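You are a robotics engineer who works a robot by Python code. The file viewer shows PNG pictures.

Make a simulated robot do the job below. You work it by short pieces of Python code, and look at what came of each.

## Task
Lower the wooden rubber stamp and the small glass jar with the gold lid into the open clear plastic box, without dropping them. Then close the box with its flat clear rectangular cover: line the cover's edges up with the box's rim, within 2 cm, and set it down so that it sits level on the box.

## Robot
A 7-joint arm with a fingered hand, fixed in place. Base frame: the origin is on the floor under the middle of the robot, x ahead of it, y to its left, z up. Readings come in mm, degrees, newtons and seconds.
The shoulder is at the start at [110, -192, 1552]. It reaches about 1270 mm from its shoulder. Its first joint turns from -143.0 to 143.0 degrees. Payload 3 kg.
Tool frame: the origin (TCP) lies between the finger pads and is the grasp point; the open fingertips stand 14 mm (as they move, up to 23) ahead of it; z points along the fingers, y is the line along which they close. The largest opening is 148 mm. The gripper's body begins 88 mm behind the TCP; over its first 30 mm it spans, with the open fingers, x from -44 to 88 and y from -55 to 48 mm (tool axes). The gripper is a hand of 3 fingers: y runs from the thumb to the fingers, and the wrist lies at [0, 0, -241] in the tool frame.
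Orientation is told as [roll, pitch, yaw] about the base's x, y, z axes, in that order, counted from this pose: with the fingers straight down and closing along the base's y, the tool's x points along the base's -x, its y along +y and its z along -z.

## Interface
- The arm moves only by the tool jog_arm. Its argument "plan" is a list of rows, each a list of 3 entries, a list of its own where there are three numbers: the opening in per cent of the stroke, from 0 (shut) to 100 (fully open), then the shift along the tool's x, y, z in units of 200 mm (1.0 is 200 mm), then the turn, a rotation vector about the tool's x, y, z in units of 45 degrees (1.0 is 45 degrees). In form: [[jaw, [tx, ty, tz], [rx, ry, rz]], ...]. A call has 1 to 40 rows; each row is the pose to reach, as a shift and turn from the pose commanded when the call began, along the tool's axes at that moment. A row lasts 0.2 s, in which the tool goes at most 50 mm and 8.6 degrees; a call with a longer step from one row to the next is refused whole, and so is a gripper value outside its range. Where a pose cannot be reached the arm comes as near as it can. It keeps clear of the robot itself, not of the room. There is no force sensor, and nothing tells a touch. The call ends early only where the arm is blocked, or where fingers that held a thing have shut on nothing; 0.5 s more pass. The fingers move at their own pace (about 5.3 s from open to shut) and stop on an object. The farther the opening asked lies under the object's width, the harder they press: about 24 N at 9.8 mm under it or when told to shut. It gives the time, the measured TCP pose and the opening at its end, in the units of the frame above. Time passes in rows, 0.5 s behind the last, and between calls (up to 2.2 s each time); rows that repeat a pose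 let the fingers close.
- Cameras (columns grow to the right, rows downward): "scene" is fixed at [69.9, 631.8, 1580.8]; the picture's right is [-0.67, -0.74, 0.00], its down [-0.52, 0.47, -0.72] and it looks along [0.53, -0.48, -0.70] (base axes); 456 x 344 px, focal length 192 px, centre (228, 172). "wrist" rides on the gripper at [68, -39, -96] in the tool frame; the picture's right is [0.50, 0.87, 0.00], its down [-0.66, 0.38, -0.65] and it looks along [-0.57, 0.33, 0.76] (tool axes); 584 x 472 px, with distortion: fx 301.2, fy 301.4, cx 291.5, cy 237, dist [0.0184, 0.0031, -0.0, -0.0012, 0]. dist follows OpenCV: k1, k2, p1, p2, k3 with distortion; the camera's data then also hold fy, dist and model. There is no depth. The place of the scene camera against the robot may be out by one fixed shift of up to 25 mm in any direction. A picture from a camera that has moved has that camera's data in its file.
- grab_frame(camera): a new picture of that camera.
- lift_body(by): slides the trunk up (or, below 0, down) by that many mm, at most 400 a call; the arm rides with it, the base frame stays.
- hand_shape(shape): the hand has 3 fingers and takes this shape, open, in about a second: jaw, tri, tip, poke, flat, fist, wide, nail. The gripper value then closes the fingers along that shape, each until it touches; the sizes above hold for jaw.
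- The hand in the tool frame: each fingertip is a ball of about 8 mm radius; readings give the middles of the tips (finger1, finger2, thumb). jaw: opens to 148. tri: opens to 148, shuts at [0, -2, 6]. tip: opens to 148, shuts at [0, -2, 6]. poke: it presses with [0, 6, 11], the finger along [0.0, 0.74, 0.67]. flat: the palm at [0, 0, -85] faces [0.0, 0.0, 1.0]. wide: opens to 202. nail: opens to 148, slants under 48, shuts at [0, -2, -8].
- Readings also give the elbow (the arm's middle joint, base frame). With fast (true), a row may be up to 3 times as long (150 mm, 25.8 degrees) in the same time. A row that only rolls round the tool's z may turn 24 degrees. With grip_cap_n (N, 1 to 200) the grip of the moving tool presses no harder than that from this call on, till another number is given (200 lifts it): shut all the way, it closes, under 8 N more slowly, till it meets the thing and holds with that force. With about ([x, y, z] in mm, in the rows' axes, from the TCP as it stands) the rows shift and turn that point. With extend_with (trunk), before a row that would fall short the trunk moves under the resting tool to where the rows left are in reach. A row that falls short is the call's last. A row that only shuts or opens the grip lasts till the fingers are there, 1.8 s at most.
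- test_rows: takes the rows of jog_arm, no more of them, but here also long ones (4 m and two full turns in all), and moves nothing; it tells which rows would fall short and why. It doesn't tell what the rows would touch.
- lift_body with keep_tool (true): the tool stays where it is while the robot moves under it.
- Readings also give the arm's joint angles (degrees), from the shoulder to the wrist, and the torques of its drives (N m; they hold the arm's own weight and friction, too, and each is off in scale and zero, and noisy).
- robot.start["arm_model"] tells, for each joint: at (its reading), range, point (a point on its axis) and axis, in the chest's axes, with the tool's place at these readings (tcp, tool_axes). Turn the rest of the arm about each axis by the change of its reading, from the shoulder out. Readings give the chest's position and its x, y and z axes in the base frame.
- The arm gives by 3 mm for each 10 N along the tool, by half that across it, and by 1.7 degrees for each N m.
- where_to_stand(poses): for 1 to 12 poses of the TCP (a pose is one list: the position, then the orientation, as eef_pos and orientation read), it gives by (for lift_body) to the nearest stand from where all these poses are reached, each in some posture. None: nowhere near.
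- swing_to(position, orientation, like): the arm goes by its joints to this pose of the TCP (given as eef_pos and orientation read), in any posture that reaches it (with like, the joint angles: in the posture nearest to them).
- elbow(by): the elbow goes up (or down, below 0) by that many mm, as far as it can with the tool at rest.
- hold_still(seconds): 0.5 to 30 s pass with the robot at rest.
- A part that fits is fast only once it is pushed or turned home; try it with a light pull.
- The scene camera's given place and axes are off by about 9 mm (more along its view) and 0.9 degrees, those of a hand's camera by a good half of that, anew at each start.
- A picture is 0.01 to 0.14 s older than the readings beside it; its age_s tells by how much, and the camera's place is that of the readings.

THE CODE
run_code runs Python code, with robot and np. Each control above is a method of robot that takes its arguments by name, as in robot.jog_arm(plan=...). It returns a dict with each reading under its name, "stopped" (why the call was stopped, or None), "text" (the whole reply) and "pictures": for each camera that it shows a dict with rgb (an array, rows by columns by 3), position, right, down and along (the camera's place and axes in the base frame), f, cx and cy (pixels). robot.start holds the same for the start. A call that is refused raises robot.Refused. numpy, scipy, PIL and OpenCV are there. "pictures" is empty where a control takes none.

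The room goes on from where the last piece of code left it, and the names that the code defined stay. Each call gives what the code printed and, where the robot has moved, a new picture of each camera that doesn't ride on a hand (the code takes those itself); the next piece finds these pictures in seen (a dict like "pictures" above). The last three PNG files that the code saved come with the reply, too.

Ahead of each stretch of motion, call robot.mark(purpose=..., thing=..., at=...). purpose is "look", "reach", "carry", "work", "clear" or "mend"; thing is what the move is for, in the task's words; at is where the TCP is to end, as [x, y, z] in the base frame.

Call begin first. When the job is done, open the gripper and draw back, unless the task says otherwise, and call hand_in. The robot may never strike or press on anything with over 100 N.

Request:
begin()

```text
The code runs in /workdir/runs/start0.
t: 0.0
eef_pos: [740.4, 147.4, 1228.1]
orientation: [0.1, 0.2, 0.0]
gripper_width: 148.0
shape: jaw
fingertips: [[71.3, 40.8, 5.9], [-70.5, 41.2, 6.0], [0.2, -81.6, 6.1]]
joint angles: [28.9, 35.6, -36.2, 5.4, 17.6, -38.5, -39.4]
joint torques: [0.12, 11.1, 4.38, 4.07, -0.03, 0.06, -0.05]
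elbow: [573.8, -49.8, 1486.6]
trunk travel left (down, up): [-670.0, 220.0]
chest position: [3.6, -1.2, 1466.3]
chest axes: [[1.0, -0.0002, -0.002], [0.0002, 1.0, 0.0008], [0.002, -0.0008, 1.0]]
at 0 s; pictures: scene
```

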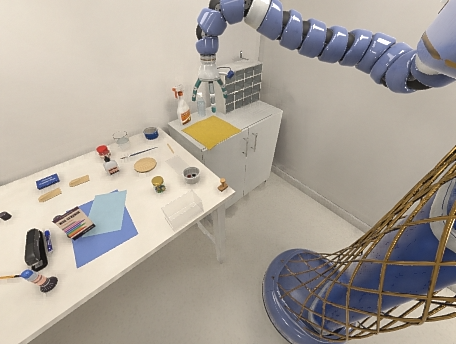

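```python
import numpy as np, cv2
from PIL import Image
print(robot.start.keys())
print(robot.start['text'])
print(robot.start['arm_model'])
s=robot.grab_frame(camera='scene'); w=robot.grab_frame(camera='wrist')
print(s['text']); print(w['text'])
S=s['pictures']['scene']; W=w['pictures']['wrist']
print({k:v for k,v in S.items() if k!='rgb'})
print({k:v for k,v in W.items() if k!='rgb'})
Image.fromarray(S['rgb']).resize((1368,1032),Image.LANCZOS).save('s.png')
Image.fromarray(S['rgb'][110:250,100:260]).resize((1280,1120),Image.LANCZOS).save('s2.png')
Image.fromarray(W['rgb']).resize((1168,944),Image.LANCZOS).save('w.png')
```

```text
dict_keys(['stopped', 'text', 't', 'eef_pos', 'orientation', 'gripper_width', 'shape', 'fingertips', 'joint angles', 'joint torques', 'elbow', 'trunk travel left (down, up)', 'chest position', 'chest axes', 'pictures', 'arm_model'])
t: 0.0
eef_pos: [740.4, 147.4, 1228.1]
orientation: [0.1, 0.2, 0.0]
gripper_width: 148.0
shape: jaw
fingertips: [[71.3, 40.8, 5.9], [-70.5, 41.2, 6.0], [0.2, -81.6, 6.1]]
joint angles: [28.9, 35.6, -36.2, 5.4, 17.6, -38.5, -39.4]
joint torques: [0.12, 11.1, 4.38, 4.07, -0.03, 0.06, -0.05]
elbow: [573.8, -49.8, 1486.6]
trunk travel left (down, up): [-670.0, 220.0]
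chest position: [3.6, -1.2, 1466.3]
chest axes: [[1.0, -0.0002, -0.002], [0.0002, 1.0, 0.0008], [0.002, -0.0008, 1.0]]
{'at': [28.91, 35.57, -36.23, 5.36, 17.64, -38.5, -39.37], 'range': [[-141.0, 141.0], [-24.0, 37.0], [-36.0, 36.0], [-17.0, 37.0], [-164.0, 164.0], [-39.0, 39.0], [-172.0, 172.0]], 'point': [[106.8, -190.8, 85.5], [213.6, -249.7, -89.7], [356.7, -275.1, -48.1], [569.1, -51.1, 21.7], [614.6, 4.4, 56.0], [734.1, 149.8, 5.2], [734.3, 149.8, -54.8]], 'axis': [[0.002, -0.0008, -1.0], [-1.4502, -2.6262, -0.0009], [0.5072, -0.2794, -1.9143], [2.6124, -2.8208, 1.104], [0.5716, 0.6981, 0.4312], [2.3187, -1.9036, 0.0083], [0.0028, -0.001, -1.0]], 'slides': [False, False, False, False, False, False, False], 'tcp': [734.8, 149.6, -235.5], 'tool_axes': [[-1.0, 0.0002, -0.0028], [0.0002, 1.0, -0.001], [0.0028, -0.001, -1.0]]}
taken
taken
{'position': array([  69.9,  631.8, 1580.8]), 'right': array([-0.6734, -0.7393,  0.    ]), 'down': array([-0.5168,  0.4708, -0.7151]), 'along': array([ 0.5286, -0.4815, -0.6991]), 'f': 191.8, 'cx': 228.0, 'cy': 172.0, 'age_s': 0.079}
{'position': array([ 672.9,  108.6, 1324.7]), 'right': array([-0.5005,  0.8658,  0.0023]), 'down': array([0.6559, 0.3774, 0.6538]), 'along': array([ 0.5651,  0.3286, -0.7567]), 'f': 301.2, 'cx': 291.5, 'cy': 237.0, 'fy': 301.4, 'dist': array([ 0.0184,  0.0031, -0.    , -0.0012,  0.    ]), 'model': 'radial', 'age_s': 0.102}
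at 0 s; pictures: s.png, s2.png, w.png
```

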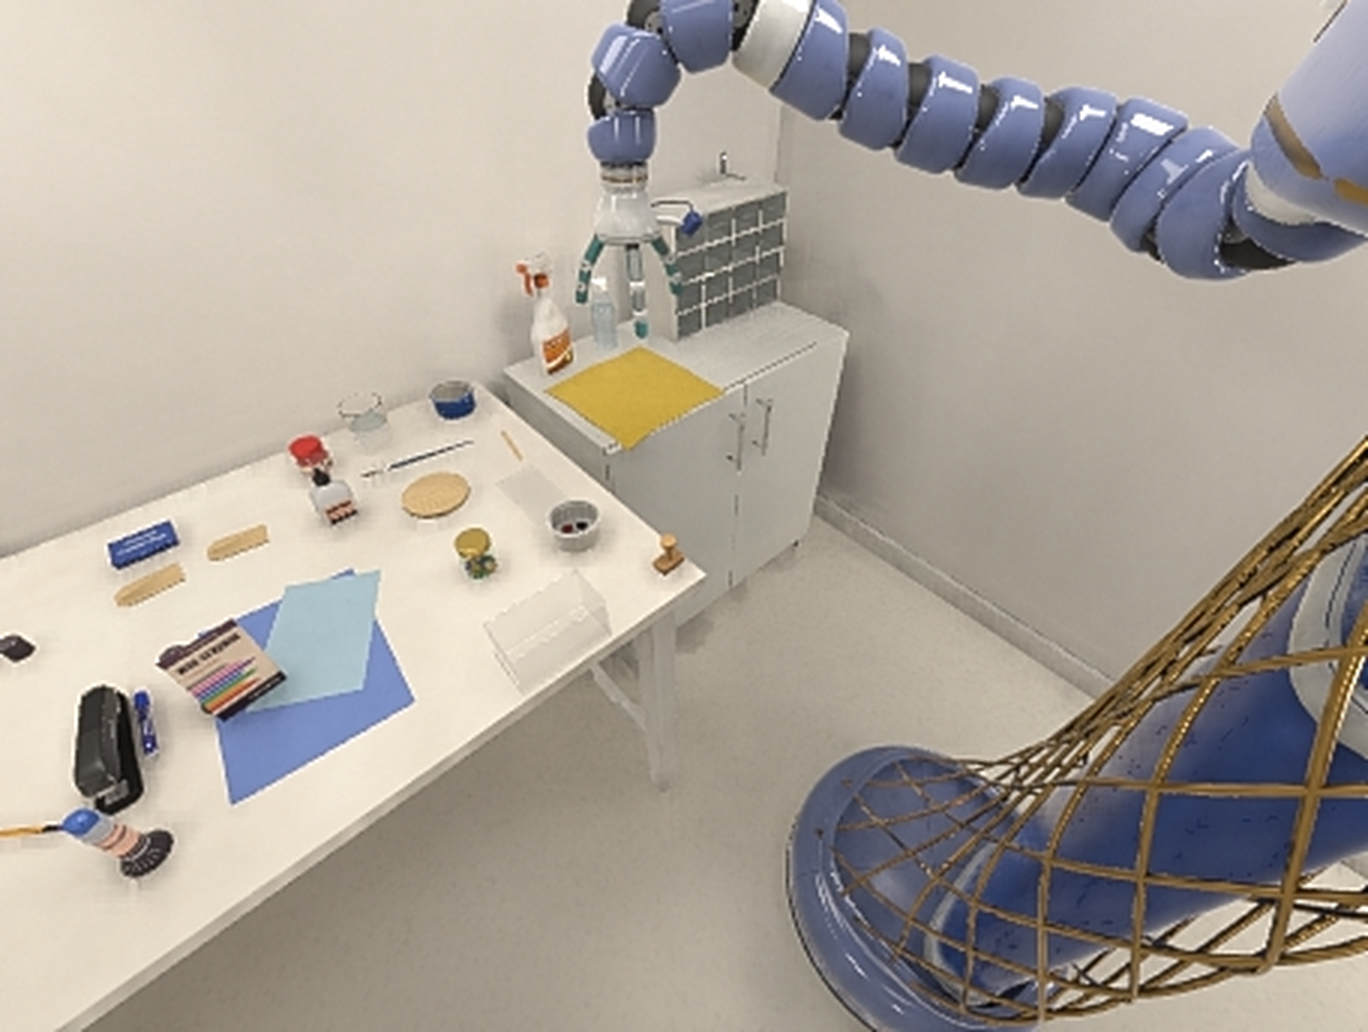

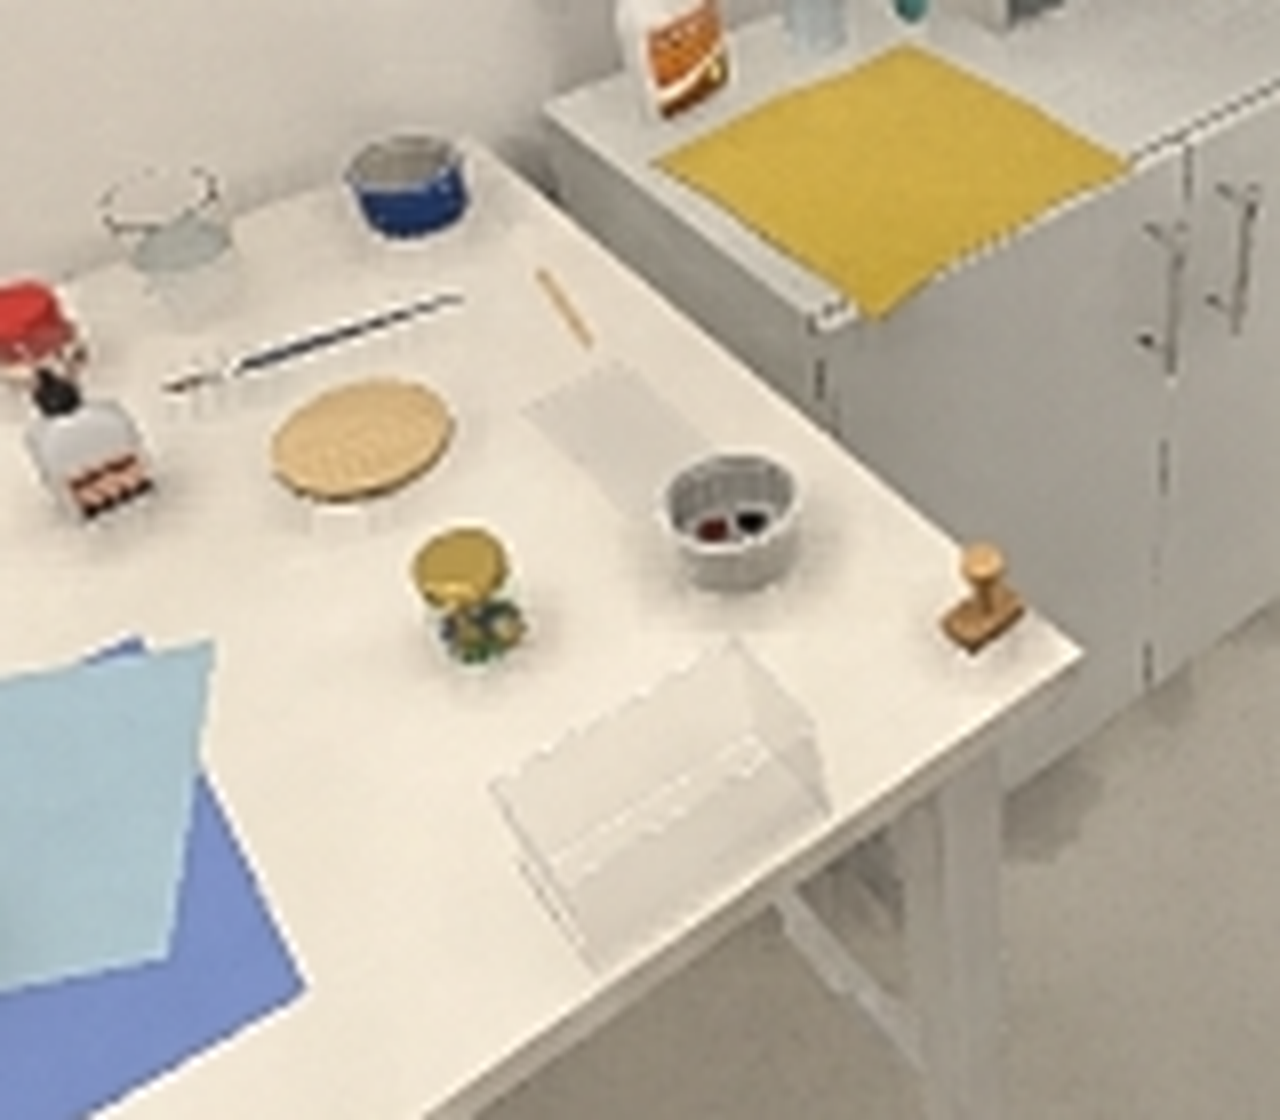

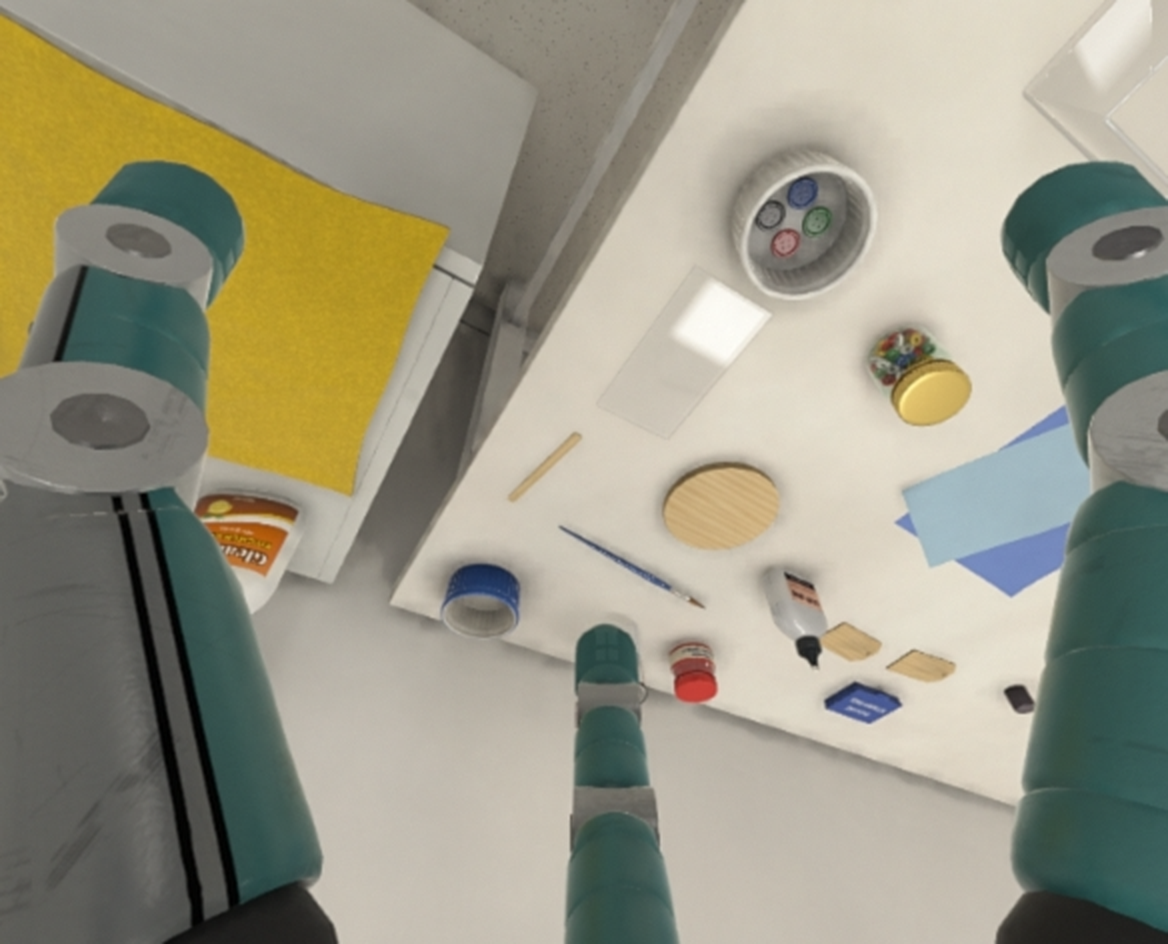

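```python
from scipy.spatial.transform import Rotation as Rot
from scipy.optimize import least_squares
def ray(C,u,v):
    if 'dist' in C:
        K=np.array([[C['f'],0,C['cx']],[0,C['fy'],C['cy']],[0,0,1]])
        x,y=cv2.undistortPoints(np.array([[[u,v]]],float),K,np.array(C['dist']))[0,0]
    else:
        x=(u-C['cx'])/C['f']; y=(v-C['cy'])/C['f']
    d=C['right']*x+C['down']*y+C['along']
    return np.array(C['position']),d/np.linalg.norm(d)
def onz(C,u,v,z):
    o,d=ray(C,u,v); return o+d*(z-o[2])/d[2]
def proj(C,P):
    P=np.atleast_2d(P).astype(float)-C['position']
    X=np.stack([P@C['right'],P@C['down'],P@C['along']],1)
    if 'dist' in C:
        K=np.array([[C['f'],0,C['cx']],[0,C['fy'],C['cy']],[0,0,1]])
        return cv2.projectPoints(X,np.zeros(3),np.zeros(3),K,np.array(C['dist']))[0][:,0]
    return np.stack([C['cx']+C['f']*X[:,0]/X[:,2],C['cy']+C['f']*X[:,1]/X[:,2]],1)
def tri(*obs):
    A=np.zeros((3,3));b=np.zeros(3);R=[]
    for C,u,v in obs:
        o,d=ray(C,u,v);M=np.eye(3)-np.outer(d,d);A+=M;b+=M@o;R.append((o,M))
    P=np.linalg.solve(A,b)
    return P,[round(float(np.linalg.norm(M@(P-o))),1) for o,M in R]
def avg(cam,n=6):
    L=[robot.grab_frame(camera=cam)['pictures'][cam] for _ in range(n)]
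    C=dict(L[-1]); C['rgb']=np.mean([l['rgb'].astype(float) for l in L],0).round().astype(np.uint8)
    C['sd']=np.std([l['rgb'].astype(float) for l in L],0).mean()
    return C
def crop(C,x0,y0,x1,y1,name,k=None,lo=None,hi=None,step=10,lines=None):
    im=C['rgb'][y0:y1,x0:x1].astype(float)
    if lo is not None: im=np.clip((im-lo)/(hi-lo)*255,0,255)
    k=k or int(1100/max(x1-x0,y1-y0))
    im=cv2.resize(im.astype(np.uint8),None,fx=k,fy=k,interpolation=cv2.INTER_CUBIC)
    for x in range((x0//step+1)*step,x1,step):
        X=int((x-x0+.5)*k); cv2.line(im,(X,0),(X,8),(255,0,0),1); cv2.putText(im,str(x),(X-12,20),0,.4,(255,0,0),1)
    for y in range((y0//step+1)*step,y1,step):
        Y=int((y-y0+.5)*k); cv2.line(im,(0,Y),(8,Y),(255,0,0),1); cv2.putText(im,str(y),(10,Y+4),0,.4,(255,0,0),1)
    for L in (lines or []):
        p=(proj(C,np.array(L))-[x0,y0]+.5)*k
        cv2.polylines(im,[p.round().astype(np.int32)],False,(255,0,255),1,cv2.LINE_AA)
    Image.fromarray(im).save(name); print(name,'k',k,'origin',x0,y0)
np.set_printoptions(precision=1,suppress=True)
S0=avg('scene');W0=avg('wrist');print(S0['sd'],W0['sd'])
def s2(x,y): return (S0,100+x/8-.5,110+y/8-.5)
def w2(x,y): return (W0,x/2-.5,y/2-.5)
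for n,a,b in [('stick1',(541,270),(512,499)),('stick2',(590,347),(579,435)),('brush end',(462,298),(559,527)),('brush tip',(165,389),(705,607)),('corner',(468,135),(390,603)),('paper',(215,640),(902,490)),('lid',(461,563),(932,394)),('disc',(363,436),(722,507)),('bowl',(731,497),(808,230)),('cov1',(521,411),(667,438)),('cov2',(620,360),(597,403)),('boxrim',(733,635),(1024,92))]:
    print(n,*tri(s2(*a),w2(*b)))
crop(W0,280,110,410,240,'a.png',lo=150,hi=255)
crop(S0,150,170,240,240,'b.png',lo=120,hi=255)
```

```text
0.6904814759720629 5.109092776045033
stick1 [1064.6  252.   872.6] [8.8, 8.8]
stick2 [963.5 271.8 866.1] [10.1, 10.1]
brush end [1078.1  313.6  869.9] [9.4, 9.4]
brush tip [1103.3  524.8  881. ] [7.1, 7.1]
corner [1279.7  199.3  878.5] [9.6, 9.6]
paper [862.4 590.7 867.7] [7.6, 7.6]
lid [755.8 465.2 929.3] [7.6, 7.6]
disc [967.1 442.6 875.9] [7.0, 7.0]
bowl [714.7 306.8 906.6] [6.8, 6.8]
cov1 [926.8 346.5 868. ] [7.4, 7.4]
cov2 [923.  267.  872.9] [7.5, 7.5]
boxrim [603.5 367.2 911.2] [5.1, 5.1]
a.png k 8 origin 280 110
b.png k 12 origin 150 170
at 0 s; pictures: a.png, b.png
```

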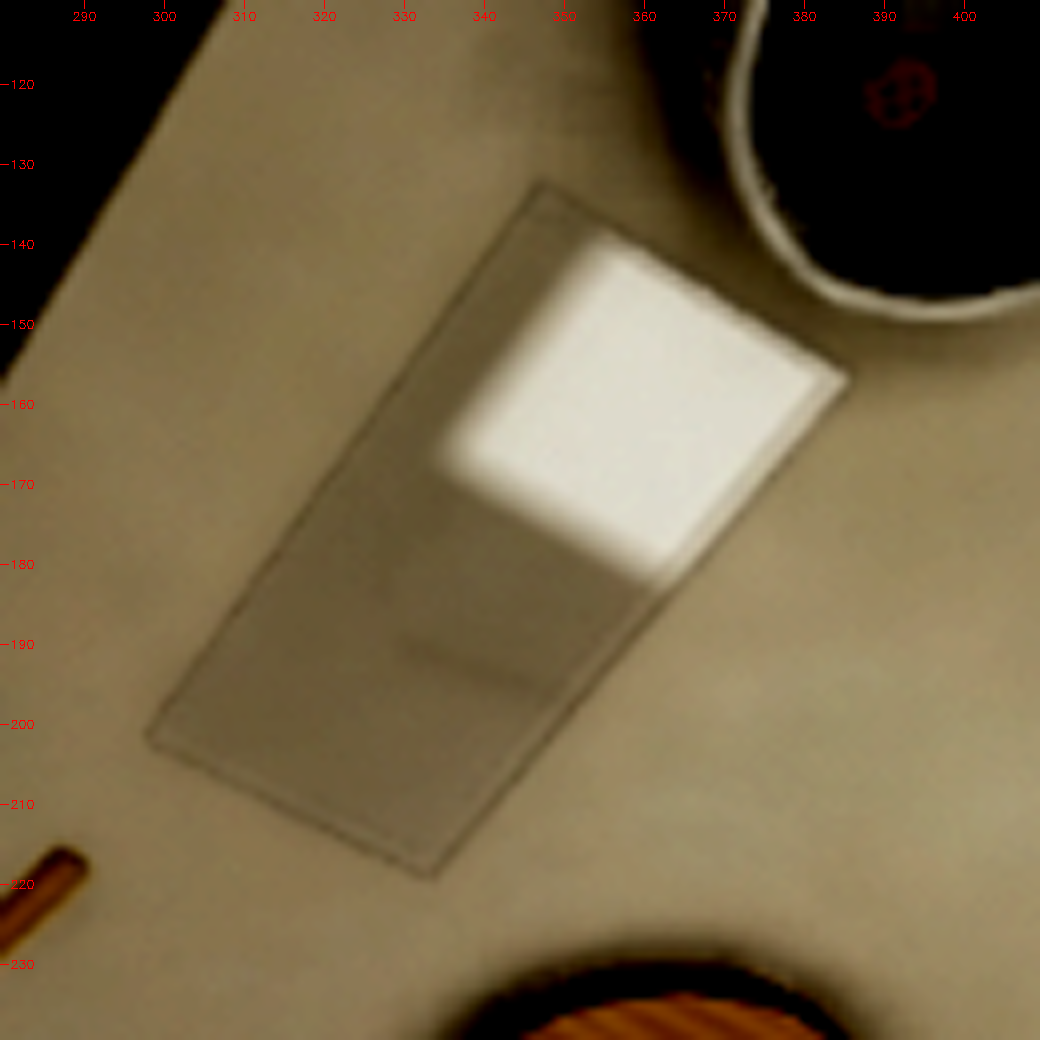

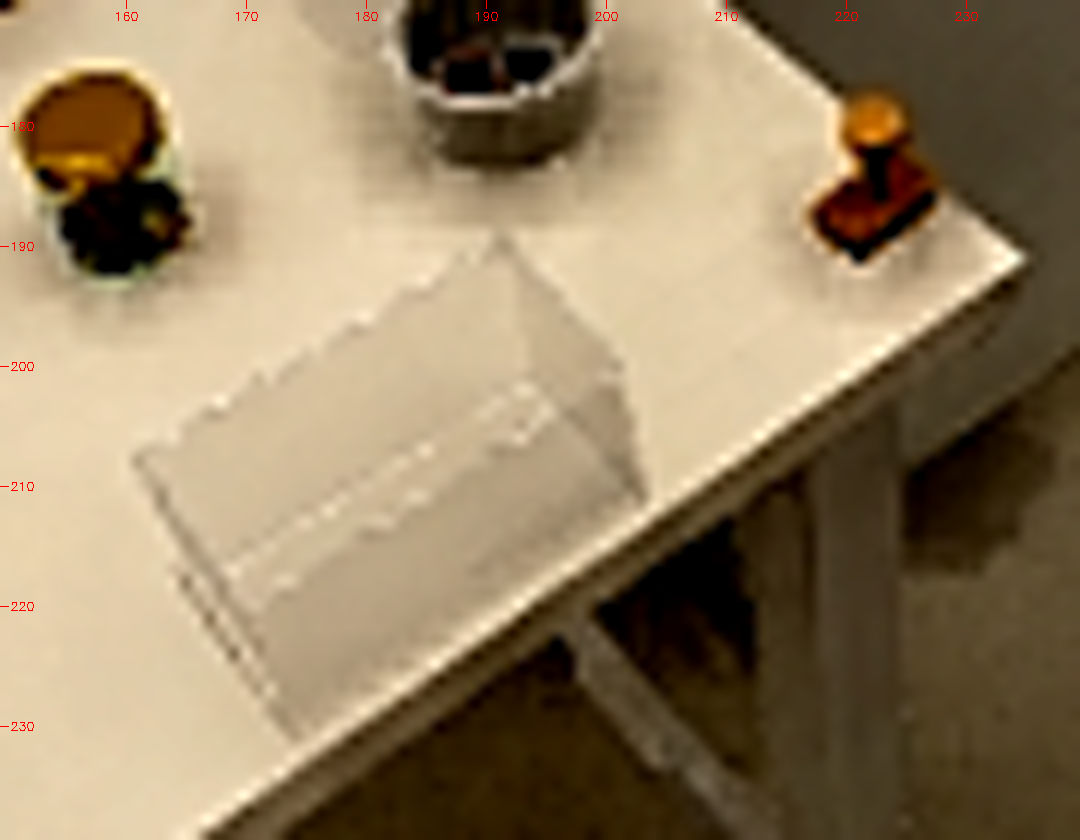

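```python
for z in (850,870):
    c=[onz(W0,*p,z) for p in [(347.2,131.8),(385.8,156.8),(333.2,219.5),(297.6,201.5)]]
    print(np.array(c),[round(np.linalg.norm(c[i]-c[i-1]),1) for i in range(4)])
z=868
print('stamp base',[onz(S0,*p,z+12) for p in [(217,187),(221,190),(227.5,185),(224,182)]])
for h in (50,60,70): print('knob',onz(S0,222.4,179.5,z+h))
print('box bottom',[onz(S0,*p,z) for p in [(193.5,201),(203.6,211),(175,231.5),(164.3,218)]])
for h in (70,80,90): print('box top',[onz(S0,*p,z+h) for p in [(191.2,188.8),(201.3,200),(170.5,220.5),(160.7,207.5)]])
print('corner',onz(S0,235,191,z))
print('jar',onz(S0,159.5,188.5,z), onz(W0,452,178,z))
print('bowl',onz(S0,191,179,z))
crop(S0,180,40,245,125,'a.png')
crop(W0,420,0,584,230,'b.png')
def Rm(o):
    return Rot.from_euler('xyz',o,degrees=True).as_matrix()@np.diag([-1,1,-1.])
def Ori(R): return Rot.from_matrix(R@np.diag([-1,1,-1.])).as_euler('xyz',degrees=True)
st=robot.start
tips=np.array(st['eef_pos'])+np.array(st['fingertips'])@Rm(st['orientation']).T
print(tips,proj(S0,tips),proj(W0,tips))
for yaw in (-90,-45,0,45,90,180):
    print(yaw,robot.where_to_stand(poses=[[510,230,900,0,0,yaw],[560,440,900,0,0,yaw],[750,460,900,0,0,yaw],[850,310,870,0,0,yaw],[560,440,1080,0,0,yaw]])['text'])
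```

```text
[[790.8 280.9 850. ]
 [792.7 363.4 850. ]
 [946.4 363.5 850. ]
 [944.9 280.4 850. ]] [np.float64(154.2), np.float64(82.6), np.float64(153.7), np.float64(83.1)]
[[785.8 273.6 870. ]
 [787.6 352.7 870. ]
 [934.9 352.8 870. ]
 [933.5 273.2 870. ]] [np.float64(147.7), np.float64(79.1), np.float64(147.3), np.float64(79.6)]
stamp base [array([558.9, 258.4, 880. ]), array([531.5, 256.5, 880. ]), array([534.2, 212.1, 880. ]), array([560.7, 211.6, 880. ])]
knob [551.3 229.3 918. ]
knob [544.  235.4 928. ]
knob [536.8 241.5 938. ]
box bottom [array([574.6, 386.9, 868. ]), array([499.7, 385.6, 868. ]), array([499. , 530.3, 868. ]), array([584.3, 531.1, 868. ])]
box top [array([586.8, 380. , 938. ]), array([507.4, 383.9, 938. ]), array([508.1, 528.9, 938. ]), array([587.3, 527.5, 938. ])]
box top [array([578.8, 383.9, 948. ]), array([500.6, 387.8, 948. ]), array([501.2, 530.5, 948. ]), array([579.2, 529.1, 948. ])]
box top [array([570.7, 387.8, 958. ]), array([493.8, 391.6, 958. ]), array([494.4, 532.1, 958. ]), array([571.2, 530.7, 958. ])]
corner [489.1 204.2 868. ]
jar [749. 466. 868.] [761.7 478.2 868. ]
bowl [698.6 315.6 868. ]
a.png k 12 origin 180 40
b.png k 4 origin 420 0
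[[ 669.1  188.2 1222.5]
 [ 810.9  188.6 1221.9]
 [ 740.2   65.8 1221.9]] [[209.4 107.6]
 [189.6  96.9]
 [220.8  94.2]] [[503.5 118.9]
 [291.4 325.7]
 [ 78.2 119. ]]
-90 by: None
-45 by: None
0 by: None
45 by: None
90 by: None
180 by: None
at 0 s; pictures: scene, a.png, b.png
```

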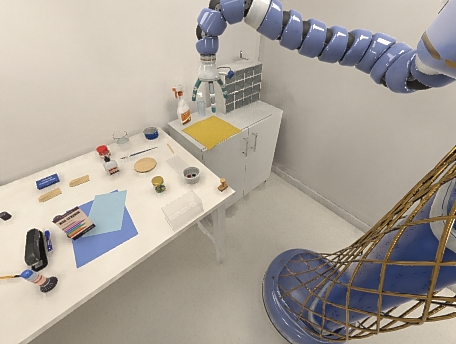

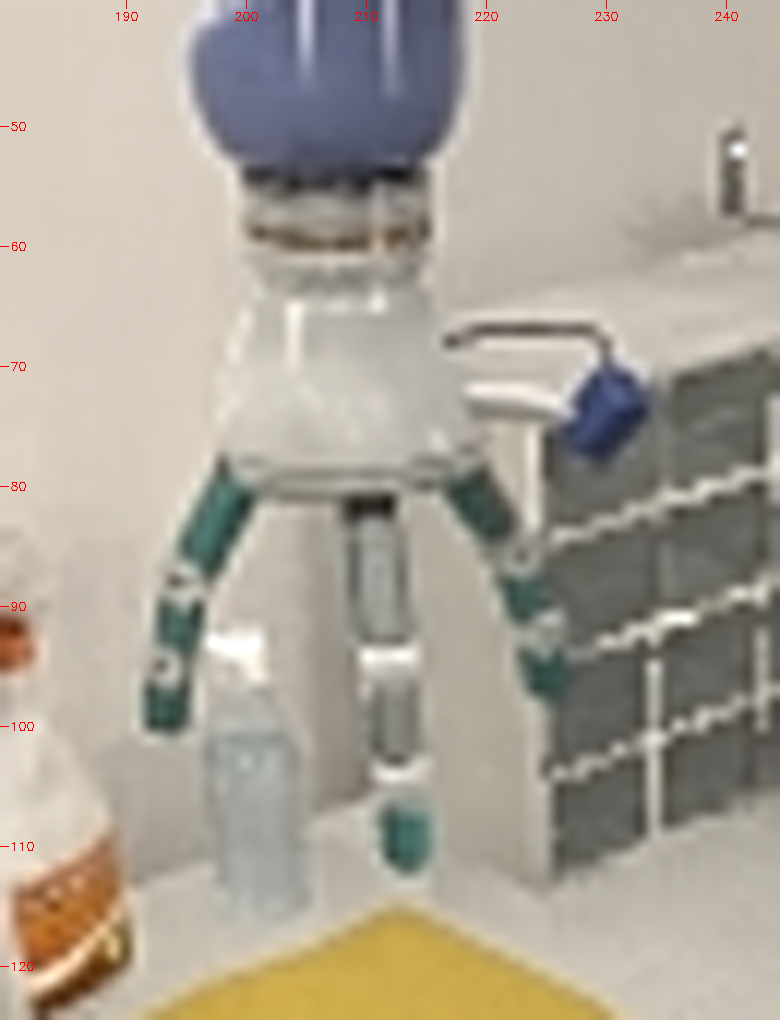

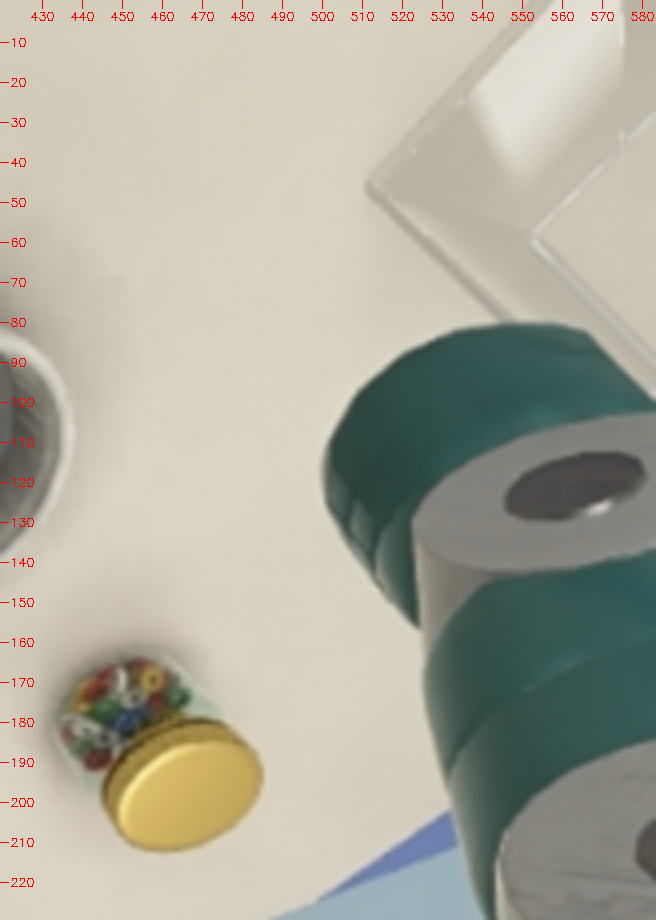

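```python
for p in [[540,235,920],[540,235,1060],[545,420,920],[545,420,1060],[545,490,920],[545,490,1060],[755,470,920],[755,470,1060],[860,313,875],[860,313,1000],[545,455,950]]:
    print(p,[robot.where_to_stand(poses=[p+[0,0,yaw]])['text'] for yaw in (-90,0,90,180)])
AM=robot.start['arm_model']
def fk(q):
    R=np.eye(3);t=np.zeros(3)
    for i in range(7):
        a=np.array(AM['axis'][i]);p=np.array(AM['point'][i])
        Ri=Rot.from_rotvec(a*np.radians(q[i]-AM['at'][i])).as_matrix()
        t=t+R@(p-Ri@p);R=R@Ri
    return R@np.array(AM['tcp'])+t,R@np.array(AM['tool_axes']).T
print(fk(AM['at']))
```

```text
[540, 235, 920] ['by: 0.0', 'by: 0.0', 'by: 0.0', 'by: 0.0']
[540, 235, 1060] ['by: 200.0', 'by: 200.0', 'by: 200.0', 'by: 200.0']
[545, 420, 920] ['by: -100.0', 'by: -100.0', 'by: -100.0', 'by: -100.0']
[545, 420, 1060] ['by: 0.0', 'by: 0.0', 'by: 0.0', 'by: 0.0']
[545, 490, 920] ['by: -300.0', 'by: -300.0', 'by: -300.0', 'by: -300.0']
[545, 490, 1060] ['by: -100.0', 'by: -100.0', 'by: -100.0', 'by: -100.0']
[755, 470, 920] ['by: None', 'by: None', 'by: None', 'by: None']
[755, 470, 1060] ['by: None', 'by: None', 'by: None', 'by: None']
[860, 313, 875] ['by: None', 'by: None', 'by: None', 'by: None']
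[860, 313, 1000] ['by: None', 'by: None', 'by: None', 'by: None']
[545, 455, 950] ['by: -100.0', 'by: -100.0', 'by: -100.0', 'by: -100.0']
(array([ 734.8,  149.6, -235.5]), array([[-1.,  0.,  0.],
       [ 0.,  1., -0.],
       [-0., -0., -1.]]))
at 0 s; pictures: scene
```

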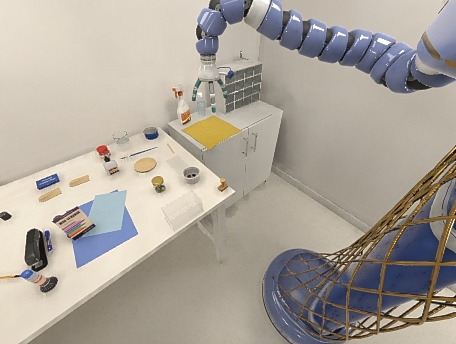

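```python
SH=np.array([110,-192.])
def leanR(p,yaw,lean,az=None):
    d=np.array(p[:2])-SH; d=d/np.linalg.norm(d)
    if az is not None: d=np.array([np.cos(np.radians(az)),np.sin(np.radians(az))])
    ax=np.array([d[1],-d[0],0])  # tips swing outward
    return Rot.from_rotvec(ax*np.radians(lean)).as_matrix()@Rm([0,0,yaw])
print(leanR([860,313],0,20)[:,2]*100)
def wts(*pr): return robot.where_to_stand(poses=[[float(x) for x in list(p)+list(Ori(R))] for p,R in pr])['text']
for p in [[755,470,920],[860,313,875],[830,313,875]]:
    print(p,[(l,wts((p,leanR(p,0,l)))) for l in (2,4,6,8,10,14,18,25)])
d=np.array([750,505.]);d/=np.linalg.norm(d)
for r in (820,840,860,870,880,890,900):
    p=list(SH+d*r)+[875]
    print(r,wts((p,leanR(p,0,0))))
```

```text
[ 28.4  19.1 -94. ]
[755, 470, 920] [(2, 'by: None'), (4, 'by: None'), (6, 'by: None'), (8, 'by: None'), (10, 'by: None'), (14, 'by: None'), (18, 'by: -300.0'), (25, 'by: -300.0')]
[860, 313, 875] [(2, 'by: None'), (4, 'by: None'), (6, 'by: None'), (8, 'by: None'), (10, 'by: None'), (14, 'by: -400.0'), (18, 'by: -400.0'), (25, 'by: -300.0')]
[830, 313, 875] [(2, 'by: None'), (4, 'by: None'), (6, 'by: -300.0'), (8, 'by: -300.0'), (10, 'by: -400.0'), (14, 'by: -400.0'), (18, 'by: -300.0'), (25, 'by: -200.0')]
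820 by: -400.0
840 by: -300.0
860 by: None
870 by: None
880 by: None
890 by: None
900 by: None
at 0 s; pictures: scene
```

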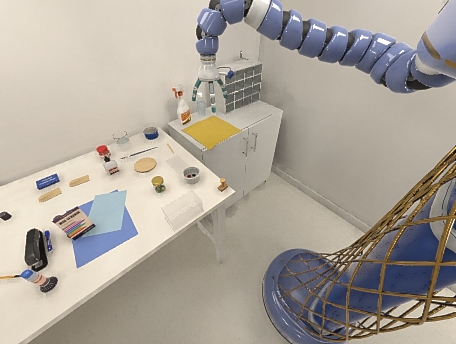

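```python
LO=np.array(AM['range'])[:,0];HI=np.array(AM['range'])[:,1]
CH0=np.array(robot.start['chest position']);CA=np.array(robot.start['chest axes']).T
def ik(p,R,dz=0,q0=None):
    pc=CA.T@(np.array(p)-CH0-[0,0,dz]);Rc=CA.T@R
    q0=np.clip(np.array(AM['at'] if q0 is None else q0,float),LO+.01,HI-.01)
    def f(q):
        a,B=fk(q)
        return np.r_[a-pc,300*Rot.from_matrix(B@Rc.T).as_rotvec(),0.003*(q-q0)]
    r=least_squares(f,q0,bounds=(LO,HI),max_nfev=60)
    return r.x,np.linalg.norm(r.fun[:6])
for name,p,R in [('stamp',[545,235],Rm([0,0,0])),('stamp-10',[545,235],leanR([545,235],0,-10)),('boxA',[545,420],Rm([0,0,0])),('boxB',[545,490],Rm([0,0,0])),('boxB lean',[545,490],leanR([545,490],0,18)),('jar',[755,470],leanR([755,470],0,18)),('cover',[860,313],leanR([860,313],0,13)),('cov on box',[545,455],leanR([545,455],90,13,az=124))]:
    print(name,[(h,int(ik(p+[920+h],R)[1])) for h in range(-100,601,50)])
```

```text
stamp [(-100, 0), (-50, 0), (0, 0), (50, 0), (100, 0), (150, 22), (200, 51), (250, 68), (300, 75), (350, 84), (400, 106), (450, 132), (500, 156), (550, 179), (600, 201)]
stamp-10 [(-100, 0), (-50, 0), (0, 0), (50, 0), (100, 0), (150, 0), (200, 19), (250, 35), (300, 44), (350, 72), (400, 107), (450, 141), (500, 172), (550, 199), (600, 224)]
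boxA [(-100, 0), (-50, 0), (0, 0), (50, 0), (100, 0), (150, 0), (200, 0), (250, 0), (300, 0), (350, 0), (400, 29), (450, 66), (500, 103), (550, 137), (600, 169)]
boxB [(-100, 26), (-50, 10), (0, 0), (50, 0), (100, 0), (150, 0), (200, 0), (250, 0), (300, 0), (350, 0), (400, 3), (450, 29), (500, 67), (550, 105), (600, 141)]
boxB lean [(-100, 0), (-50, 0), (0, 0), (50, 0), (100, 0), (150, 0), (200, 0), (250, 0), (300, 0), (350, 0), (400, 0), (450, 1), (500, 34), (550, 66), (600, 96)]
jar [(-100, 65), (-50, 47), (0, 32), (50, 21), (100, 12), (150, 6), (200, 3), (250, 3), (300, 6), (350, 11), (400, 19), (450, 29), (500, 41), (550, 56), (600, 76)]
cover [(-100, 61), (-50, 44), (0, 30), (50, 19), (100, 11), (150, 6), (200, 3), (250, 3), (300, 6), (350, 12), (400, 20), (450, 31), (500, 44), (550, 61), (600, 87)]
cov on box [(-100, 0), (-50, 0), (0, 0), (50, 0), (100, 0), (150, 0), (200, 0), (250, 0), (300, 0), (350, 0), (400, 0), (450, 20), (500, 54), (550, 86), (600, 116)]
at 0 s; pictures: none, as the robot has not moved
```

```python
from scipy.spatial.transform import Slerp
from scipy.interpolate import PchipInterpolator
cur=robot.start; grip=100.
def pose(r=None):
    r=r or cur; return np.array(r['eef_pos'],float),Rm(r['orientation'])
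def path(wps,p0,R0,g0,v=35,w=6.5,nmin=2,rnd=25):
    # wps: (p,R,g); smooth, corner-rounded, eased rows
    P=[np.array(p0,float)]+[np.array(a[0],float) for a in wps];Rs=Rot.from_matrix([R0]+[a[1] for a in wps]);G=[g0]+[a[2] for a in wps]
    T=[0]
    for i in range(len(wps)):
        vv=wps[i][3] if len(wps[i])>3 else v
        T.append(T[-1]+max(np.linalg.norm(P[i+1]-P[i])/vv,np.degrees((Rs[i+1]*Rs[i].inv()).magnitude())/w,abs(G[i+1]-G[i])/4.5,.05))
    T=np.array(T);P=np.array(P);sl=Slerp(T,Rs)
    n=max(nmin,int(np.ceil(T[-1]))); k=3 if n>=3 else 1
    ts=np.r_[np.zeros(k-1),np.linspace(0,T[-1],n+1)[1:],np.full(k-1,T[-1])]
    out=[]
    for i in range(len(ts)-k+1):
        t=np.clip(ts[i:i+k],0,T[-1])
        out.append((np.array([np.interp(t,T,P[:,j]).mean() for j in range(3)]),sl(t).mean().as_matrix(),float(np.interp(t,T,G).mean())))
    return out
def rows_of(pts,p0,R0):
    return [[float(np.clip(g,0,100)),[float(x) for x in R0.T@(p-p0)/200],[float(x) for x in np.degrees(Rot.from_matrix(R0.T@R).as_rotvec())/45]] for p,R,g in pts]
def go(wps,test=False,base=None,v=35,w=6.5,nmin=2,**kw):
    global cur,grip,cmd
    p0,R0=base or pose()
    pts=path(wps,p0,R0,grip,v,w,nmin);rows=rows_of(pts,p0,R0)
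    if test:
        print(len(rows),'rows',robot.test_rows(plan=rows)['text']);return pts
    cur=robot.jog_arm(plan=rows,**kw);grip=wps[-1][2];cmd=(np.array(wps[-1][0],float),wps[-1][1])
    print(len(rows),'rows');print(cur['text']);return cur
def show(C,name,k=2): Image.fromarray(C['rgb']).resize((C['rgb'].shape[1]*k,C['rgb'].shape[0]*k),Image.LANCZOS).save(name)
wp=[([585,218,1070],Rm([0,0,0]),45)]
go(wp,test=True)
```

```text
15 rows would fall short: row 2, 3, 4, 5, 6, 7, 8, 9, 10, 11, 12, 13, 14, 15 (row 2: joint 3, 6 at its end (1 is at the shoulder); short by 14.0 mm and 1.0 degrees; the last pose is in reach with the trunk moved by 150.0 mm; with extend_with the robot looks for a place from which the rows are in reach)
fingertips at the last pose, as now bent (base frame): [[513.0, 260.0, 1064.0], [655.0, 260.0, 1065.0], [584.0, 137.0, 1065.0]]
at 0 s; pictures: scene
```

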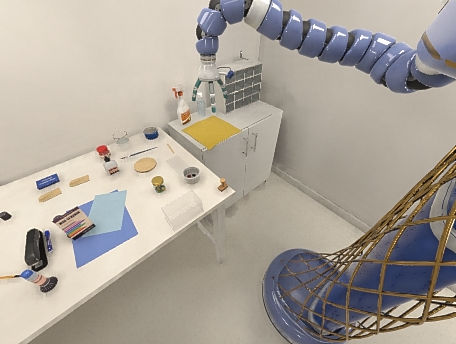

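```python
d=np.array([435,427.]);d/=np.linalg.norm(d)
rs=list(range(560,881,20));print('    ',' '.join('%3d'%r for r in rs))
for z in range(1300,850,-30):
    print('%4d'%z,' '.join('%3d'%ik(list(SH+d*r)+[z],Rm([0,0,0]))[1] for r in rs))
for wp in ([([690,185,1110],Rm([0,0,0]),75),([565,228,1020],Rm([0,0,0]),45)],[([710,185,1100],Rm([0,0,0]),75),([575,228,1010],Rm([0,0,0]),45),([545,235,985],Rm([0,0,0]),35),([545,235,920],Rm([0,0,0]),35)]):
    go(wp,test=True)
```

```text
560 580 600 620 640 660 680 700 720 740 760 780 800 820 840 860 880
1300 135 119 104  89  74  60  48  38  29  19   8   0   0   5  18  31  44
1270 124 108  92  76  60  44  29  16   6   0   0   0   0   0  11  25  38
1240 116 100  84  68  52  36  21   6   0   0   0   0   0   0   6  19  34
1210 112  97  81  66  51  36  21   6   0   0   0   0   0   0   1  15  30
1180 107  92  78  63  48  33  18   3   0   0   0   0   0   0   0  12  27
1150  97  83  69  55  41  27  12   0   0   0   0   0   0   0   0  11  26
1120  82  70  57  44  30  16   2   0   0   0   0   0   0   0   0  11  26
1090  29  52  40  28  15   3   0   0   0   0   0   0   0   0   0  12  27
1060  10   0   0   9   0   0   0   0   0   0   0   0   0   0   0  14  29
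1030   0   0   0   0   0   0   0   0   0   0   0   0   0   0   1  17  32
1000   0   0   0   0   0   0   0   0   0   0   0   0   0   0   5  20  36
 970   0   0   0   0   0   0   0   0   0   0   0   0   0   0  10  25  41
 940   0   0   0   0   0   0   0   0   0   0   0   0   0   0  16  31  46
 910   0   0   0   0   0   0   0   0   0   0   0   0   0   7  23  38  53
 880   0   0   0   0   0   0   0   0   0   0   0   0   0  15  30  46  61
15 rows would fall short: row 2, 3, 4, 5, 6, 7, 8, 9, 10, 11, 12, 13, 14, 15 (row 2: joint 3, 6 at its end (1 is at the shoulder); short by 16.0 mm and 1.0 degrees; the last pose is in reach with the trunk moved by 100.0 mm; with extend_with the robot looks for a place from which the rows are in reach)
fingertips at the last pose, as now bent (base frame): [[493.0, 270.0, 1014.0], [635.0, 270.0, 1015.0], [564.0, 147.0, 1015.0]]
19 rows would fall short: row 2, 3, 4, 5, 6, 7, 8, 9, 10, 11, 12, 13, 14, 15, 16, 17, 18, 19 (row 2: joint 3, 6 at its end (1 is at the shoulder); short by 15.0 mm and 0.0 degrees; another posture of the arm reaches the last pose; with extend_with the robot looks for a place from which the rows are in reach)
fingertips at the last pose, as now bent (base frame): [[473.0, 277.0, 914.0], [615.0, 277.0, 915.0], [544.0, 154.0, 915.0]]
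at 0 s; pictures: scene
```

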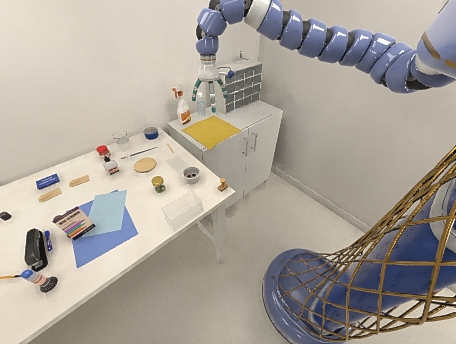

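```python
rng=np.random.default_rng(0)
MID=(LO+HI)/2;HALF=(HI-LO)/2
def ikm(p,R,dz=0,q0=None):
    pc=CA.T@(np.array(p)-CH0-[0,0,dz]);Rc=CA.T@R
    def f(q):
        a,B=fk(q)
        return np.r_[a-pc,300*Rot.from_matrix(B@Rc.T).as_rotvec(),2*((q-MID)/HALF)**4]
    r=least_squares(f,np.clip(q0,LO+.01,HI-.01),bounds=(LO,HI),max_nfev=150)
    return r.x,np.linalg.norm(r.fun[:6])
def allik(p,R,dz=0,n=14):
    out=[]
    for i in range(n):
        q,e=ikm(p,R,dz,MID+HALF*rng.uniform(-.9,.9,7)*[.5,1,1,1,1,1,1])
        if e<3 and not any(np.abs(q-o)[:6].max()<8 for o in out): out.append(q);print('  ',q,round(e,1))
    return out
for p in ([545,235,920],[560,230,1020],[545,420,1040],[545,420,920]):
    print(p);allik(p,Rm([0,0,0]))
print('jar');allik([755,470,920],leanR([755,470],0,21),-280);
for wp in ([([740,150,1050],Rm([0,0,0]),75),([575,228,990],Rm([0,0,0]),45),([545,235,975],Rm([0,0,0]),35),([545,235,920],Rm([0,0,0]),35)],):
    go(wp,test=True)
```

```text
[545, 235, 920]
   [  16.8   21.4  -33.   -15.3  125.2    9.7 -172. ] 0.1
   [ -85.6    7.9   27.6    7.1 -128.7   24.8  127. ] 0.0
   [-70.9   9.7  34.1  21.1  65.5 -39.  -25. ] 0.0
   [-13.9   8.3 -35.4  24.2 -73.9 -39.  -83.3] 0.1
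   [-11.1  29.6 -24.9 -11.5  -1.3 -14.4 -28.2] 0.0
   [ -2.5   4.2 -27.   14.2 127.2  27.5 118.9] 0.0
   [ 35.3  -5.6 -35.2   2.3  75.4  22.9 141.2] 0.0
[560, 230, 1020]
   [ -4.3   7.8 -28.5  16.  129.   32.6 116.2] 0.0
   [-72.4  33.6  26.   -9.   -9.6 -20.4 -64.5] 0.0
   [ 63.1 -24.  -34.1   5.5  18.9  20.8 130.6] 0.5
   [ -78.5   10.7   28.4   10.5 -134.8   30.1  130. ] 0.0
[545, 420, 1040]
   [-72.6  30.3  15.9  -1.5  -0.5 -28.3 -49.2] 0.0
   [ -80.8   21.3   19.9   -0.5 -162.3   22.8  127.4] 0.0
   [-22.7  31.4 -21.6  -3.4   2.9 -26.5 -24.7] 0.0
   [-17.9  17.2 -23.7   4.6 152.5  27.1 152.7] 0.0
[545, 420, 920]
   [-19.4  15.5 -20.1   1.9 150.5  21.5 154.5] 0.0
   [-59.8  26.9   6.6  -2.    2.2 -24.4 -43.9] 0.0
   [ -76.6   20.2   15.5   -4.1 -160.5   16.5  126. ] 0.0
   [-30.3  26.7 -15.9  -2.2  -5.4 -24.2 -26.7] 0.0
jar
   [-37.3  31.3  -3.8   4.8   0.8 -30.8 -44.9] 0.0
19 rows would fall short: row 2, 3, 4, 5, 6, 7, 8, 9, 10, 11, 12, 13, 14, 15, 16, 17, 18, 19 (row 2: joint 3, 6 at its end (1 is at the shoulder); short by 20.0 mm and 0.0 degrees; another posture of the arm reaches the last pose; with extend_with the robot looks for a place from which the rows are in reach)
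fingertips at the last pose, as now bent (base frame): [[473.0, 277.0, 914.0], [615.0, 277.0, 915.0], [544.0, 154.0, 915.0]]
at 0 s; pictures: scene
```

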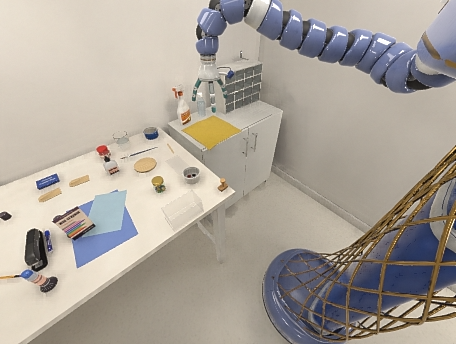

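```python
q0=np.array(AM['at'])
for z in (1000,1020,1040):
    print(z,ikm([560,230,z],Rm([0,0,0]),0,[-11,30,-25,-11,0,-14,-28]))
q1,_=ikm([560,230,1020],Rm([0,0,0]),0,[-11,30,-25,-11,0,-14,-28])
def fkb(q,dz=0):
    a,B=fk(q);return CA@a+CH0+[0,0,dz],CA@B
wp=[]
for s in np.linspace(0,1,6)[1:]:
    p,R=fkb(q0+(q1-q0)*s);print(p,Ori(R));wp.append((p,R,100-55*s))
go(wp,test=True)
for d in ([0,0,-10],[0,0,-30],[10,5,0],[25,12,-10],[0,30,-10],[0,0,20]):
    p0,R0=pose();print(d,robot.test_rows(plan=rows_of([(p0+d,R0,100)],p0,R0))['text'].split('\n')[0])
```

```text
1000 (array([ -9.3,  33.8, -25.2, -12.5,  11.9, -16. , -38.9]), np.float64(0.025438216374655164))
1020 (array([ -9.9,  34.9, -24.7, -13. ,  14.7, -16.2, -41.6]), np.float64(0.03080753453318004))
1040 (array([-11.1,  35.8, -23.6, -13.5,  16.9, -16.4, -44.3]), np.float64(0.03695411282820265))
[ 725.   189.6 1177. ] [ 1.4  0.9 -0.6]
[ 699.1  218.8 1126.7] [ 2.   1.4 -1. ]
[ 661.5  235.2 1081.6] [ 1.9  1.3 -1.2]
[ 614.3  238.7 1045.1] [ 1.2  0.9 -0.9]
[ 560.  230. 1020.] [-0.  0. -0.]
15 rows would fall short: row 3, 4, 5, 6, 7, 8, 9, 10, 11, 12, 13, 14, 15 (row 3: joint 3, 6 at its end (1 is at the shoulder); short by 10.0 mm and 0.0 degrees; the last pose is in reach with the trunk moved by 100.0 mm; with extend_with the robot looks for a place from which the rows are in reach)
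fingertips at the last pose, as now bent (base frame): [[488.0, 272.0, 1014.0], [630.0, 272.0, 1015.0], [559.0, 149.0, 1015.0]]
[0, 0, -10] every row is in reach
[0, 0, -30] would fall short: row 1 (row 1: joint 3, 6 at its end (1 is at the shoulder); short by 19.0 mm and 0.0 degrees; the last pose is in reach with the trunk moved by -50.0 mm; with extend_with the robot looks for a place from which the rows are in reach)
[10, 5, 0] every row is in reach
[25, 12, -10] every row is in reach
[0, 30, -10] every row is in reach
[0, 0, 20] every row is in reach
at 0 s; pictures: scene
```

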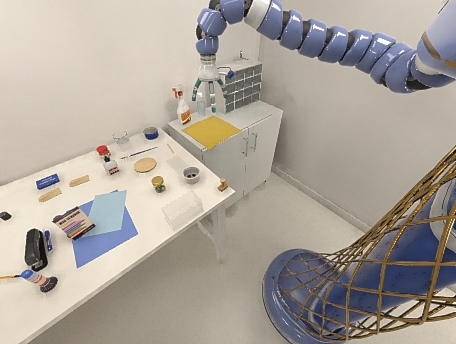

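```python
robot.mark(purpose='reach',thing='wooden rubber stamp',at=[552,235,1020])
cur=robot.swing_to(position=[552,235,1020],orientation=[0,0,30],like=[-10,34,-25,-12.5,12,-16,-70])
print(cur['text'])
W1=avg('wrist');P1=pose();show(W1,'w.png')
```

```text
Traceback (most recent call last):
  File "code11", line 3, in <module>
    cur=robot.swing_to(position=[552,235,1020],orientation=[0,0,30],like=[-10,34,-25,-12.5,12,-16,-70])
Refused: it found no way there; nothing moved
at 0 s; pictures: scene
```

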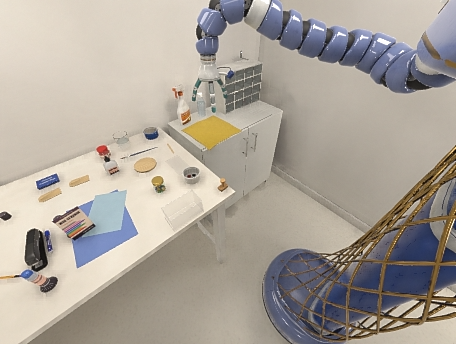

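```python
import time
t0=time.time()
d=np.array([435,427.]);d/=np.linalg.norm(d)
rs=list(range(600,861,40));print('    ',' '.join('%5d'%r for r in rs))
for z in range(1280,740,-60):
    print('%4d'%z,' '.join('%5s'%wts((list(SH+d*r)+[z],Rm([0,0,0])))[4:].replace('.0','') for r in rs),round(time.time()-t0))
    if time.time()-t0>100:break
```

```text
600   640   680   720   760   800   840
1280  None  None  None     0     0     0   100 1
1220  None  None  None     0     0     0     0 2
1160  None  None   200  -100     0     0     0 3
1100   200   200   200  -100     0     0  -100 4
1040   100   100   100   100     0  -100  -200 5
 980   100   100   100     0  -100  -200  -200 6
 920     0     0     0     0  -100  -200  -300 7
 860     0     0     0  -100  -200  -300  -300 7
 800     0     0  -100  -200  -200  -300  -400 8
at 0 s; pictures: scene
```

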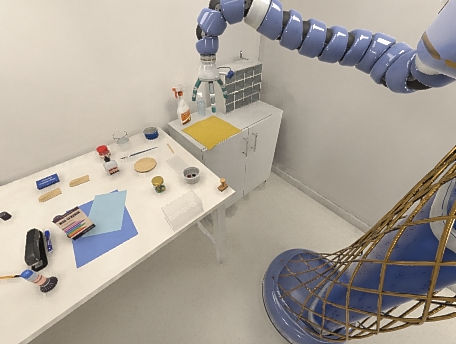

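```python
PT=np.array(AM['point']);AX=np.array(AM['axis']);NS=np.round(np.linalg.norm(AX,axis=1)).astype(int);AU=AX/np.linalg.norm(AX,axis=1)[:,None];AT=np.array(AM['at'])
# walk along the arm to find each coupled segment's hinge
dirn=AU[0].copy();CHAIN=[];L=79.6
for i in range(7):
    ds=[dirn]
    for k in range(NS[i]): ds.append(Rot.from_rotvec(AU[i]*np.radians(AT[i])).apply(ds[-1]))
    pts=[PT[i]]
    for k in range(NS[i]-1,0,-1): pts.insert(0,pts[0]-L*ds[k])
    if CHAIN:
        e=pts[0]-CHAIN[-1][1];print(i,'along',round(e@dirn,1),'off',round(np.linalg.norm(e-dirn*(e@dirn)),1))
    CHAIN+= [(i,p) for p in pts];dirn=ds[-1]
def rv(a,t):
    K=np.array([[0,-a[2],a[1]],[a[2],0,-a[0]],[-a[1],a[0],0]]);return np.eye(3)+np.sin(t)*K+(1-np.cos(t))*K@K
def fk(q,allp=False):
    R=np.eye(3);t=np.zeros(3);Rs=[rv(AU[i],np.radians(q[i]-AT[i])) for i in range(7)];PP=[]
    for i,p in CHAIN:
        PP.append(R@p+t);t=t+R@(p-Rs[i]@p);R=R@Rs[i]
    if allp: return np.array(PP)
    return R@np.array(AM['tcp'])+t,R@np.array(AM['tool_axes']).T
d=np.array([435,427.]);d/=np.linalg.norm(d)
rs=list(range(580,881,20));print('    ',' '.join('%3d'%r for r in rs))
for z in range(1280,700,-40):
    print('%4d'%z,' '.join('%3d'%ik(list(SH+d*r)+[z],Rm([0,0,0]),0,[-10,30,-20,0,0,-25,-30])[1] for r in rs))
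```

```text
1 along 85.0 off 0.0
2 along 79.5 off 0.1
3 along 79.4 off 0.1
4 along 79.5 off 0.1
5 along 67.7 off 0.1
6 along 60.0 off 0.1
     580 600 620 640 660 680 700 720 740 760 780 800 820 840 860 880
1280 113  96  79  62  46  30  16  10   5   0   0   0   0   5  19  33
1240 106  88  72  55  38  22   8   0   0   0   0   0   0   0  14  28
1200 102  87  72  57  43  29  15   1   0   0   0   0   0   0  10  24
1160 105  91  77  63  49  34  20   6   0   0   0   0   0   0   8  22
1120 109  95  81  67  53  39  25  11   0   0   0   0   0   0   7  21
1080 109  95  81  67  53  39  25  11   0   0   0   0   0   0   7  22
1040 104  91  77  63  49  35  21   7   0   0   0   0   0   0   9  24
1000  97  83  70  56  43  29  15   1   0   0   0   0   0   0  13  27
 960  86  73  59  46  33  19   6   0   0   0   0   0   0   3  18  32
 920  71  58  46  33  20   7   0   0   0   0   0   0   0  10  24  38
 880  52  40  28  16   3   0   0   0   0   0   0   0   3  17  32  46
 840  30  18   7   0   0   0   0   0   0   0   0   0  13  27  41  55
 800  16   3   0   0   0   0   0   0   0   0   0   9  23  37  51  66
 760   0   0   0   0   0   0   0   0   0   0   8  22  36  50  64  78
 720   0   0   0   0   0   0   0   0   0   8  22  35  49  63  77  91
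at 0 s; pictures: none, as the robot has not moved
```

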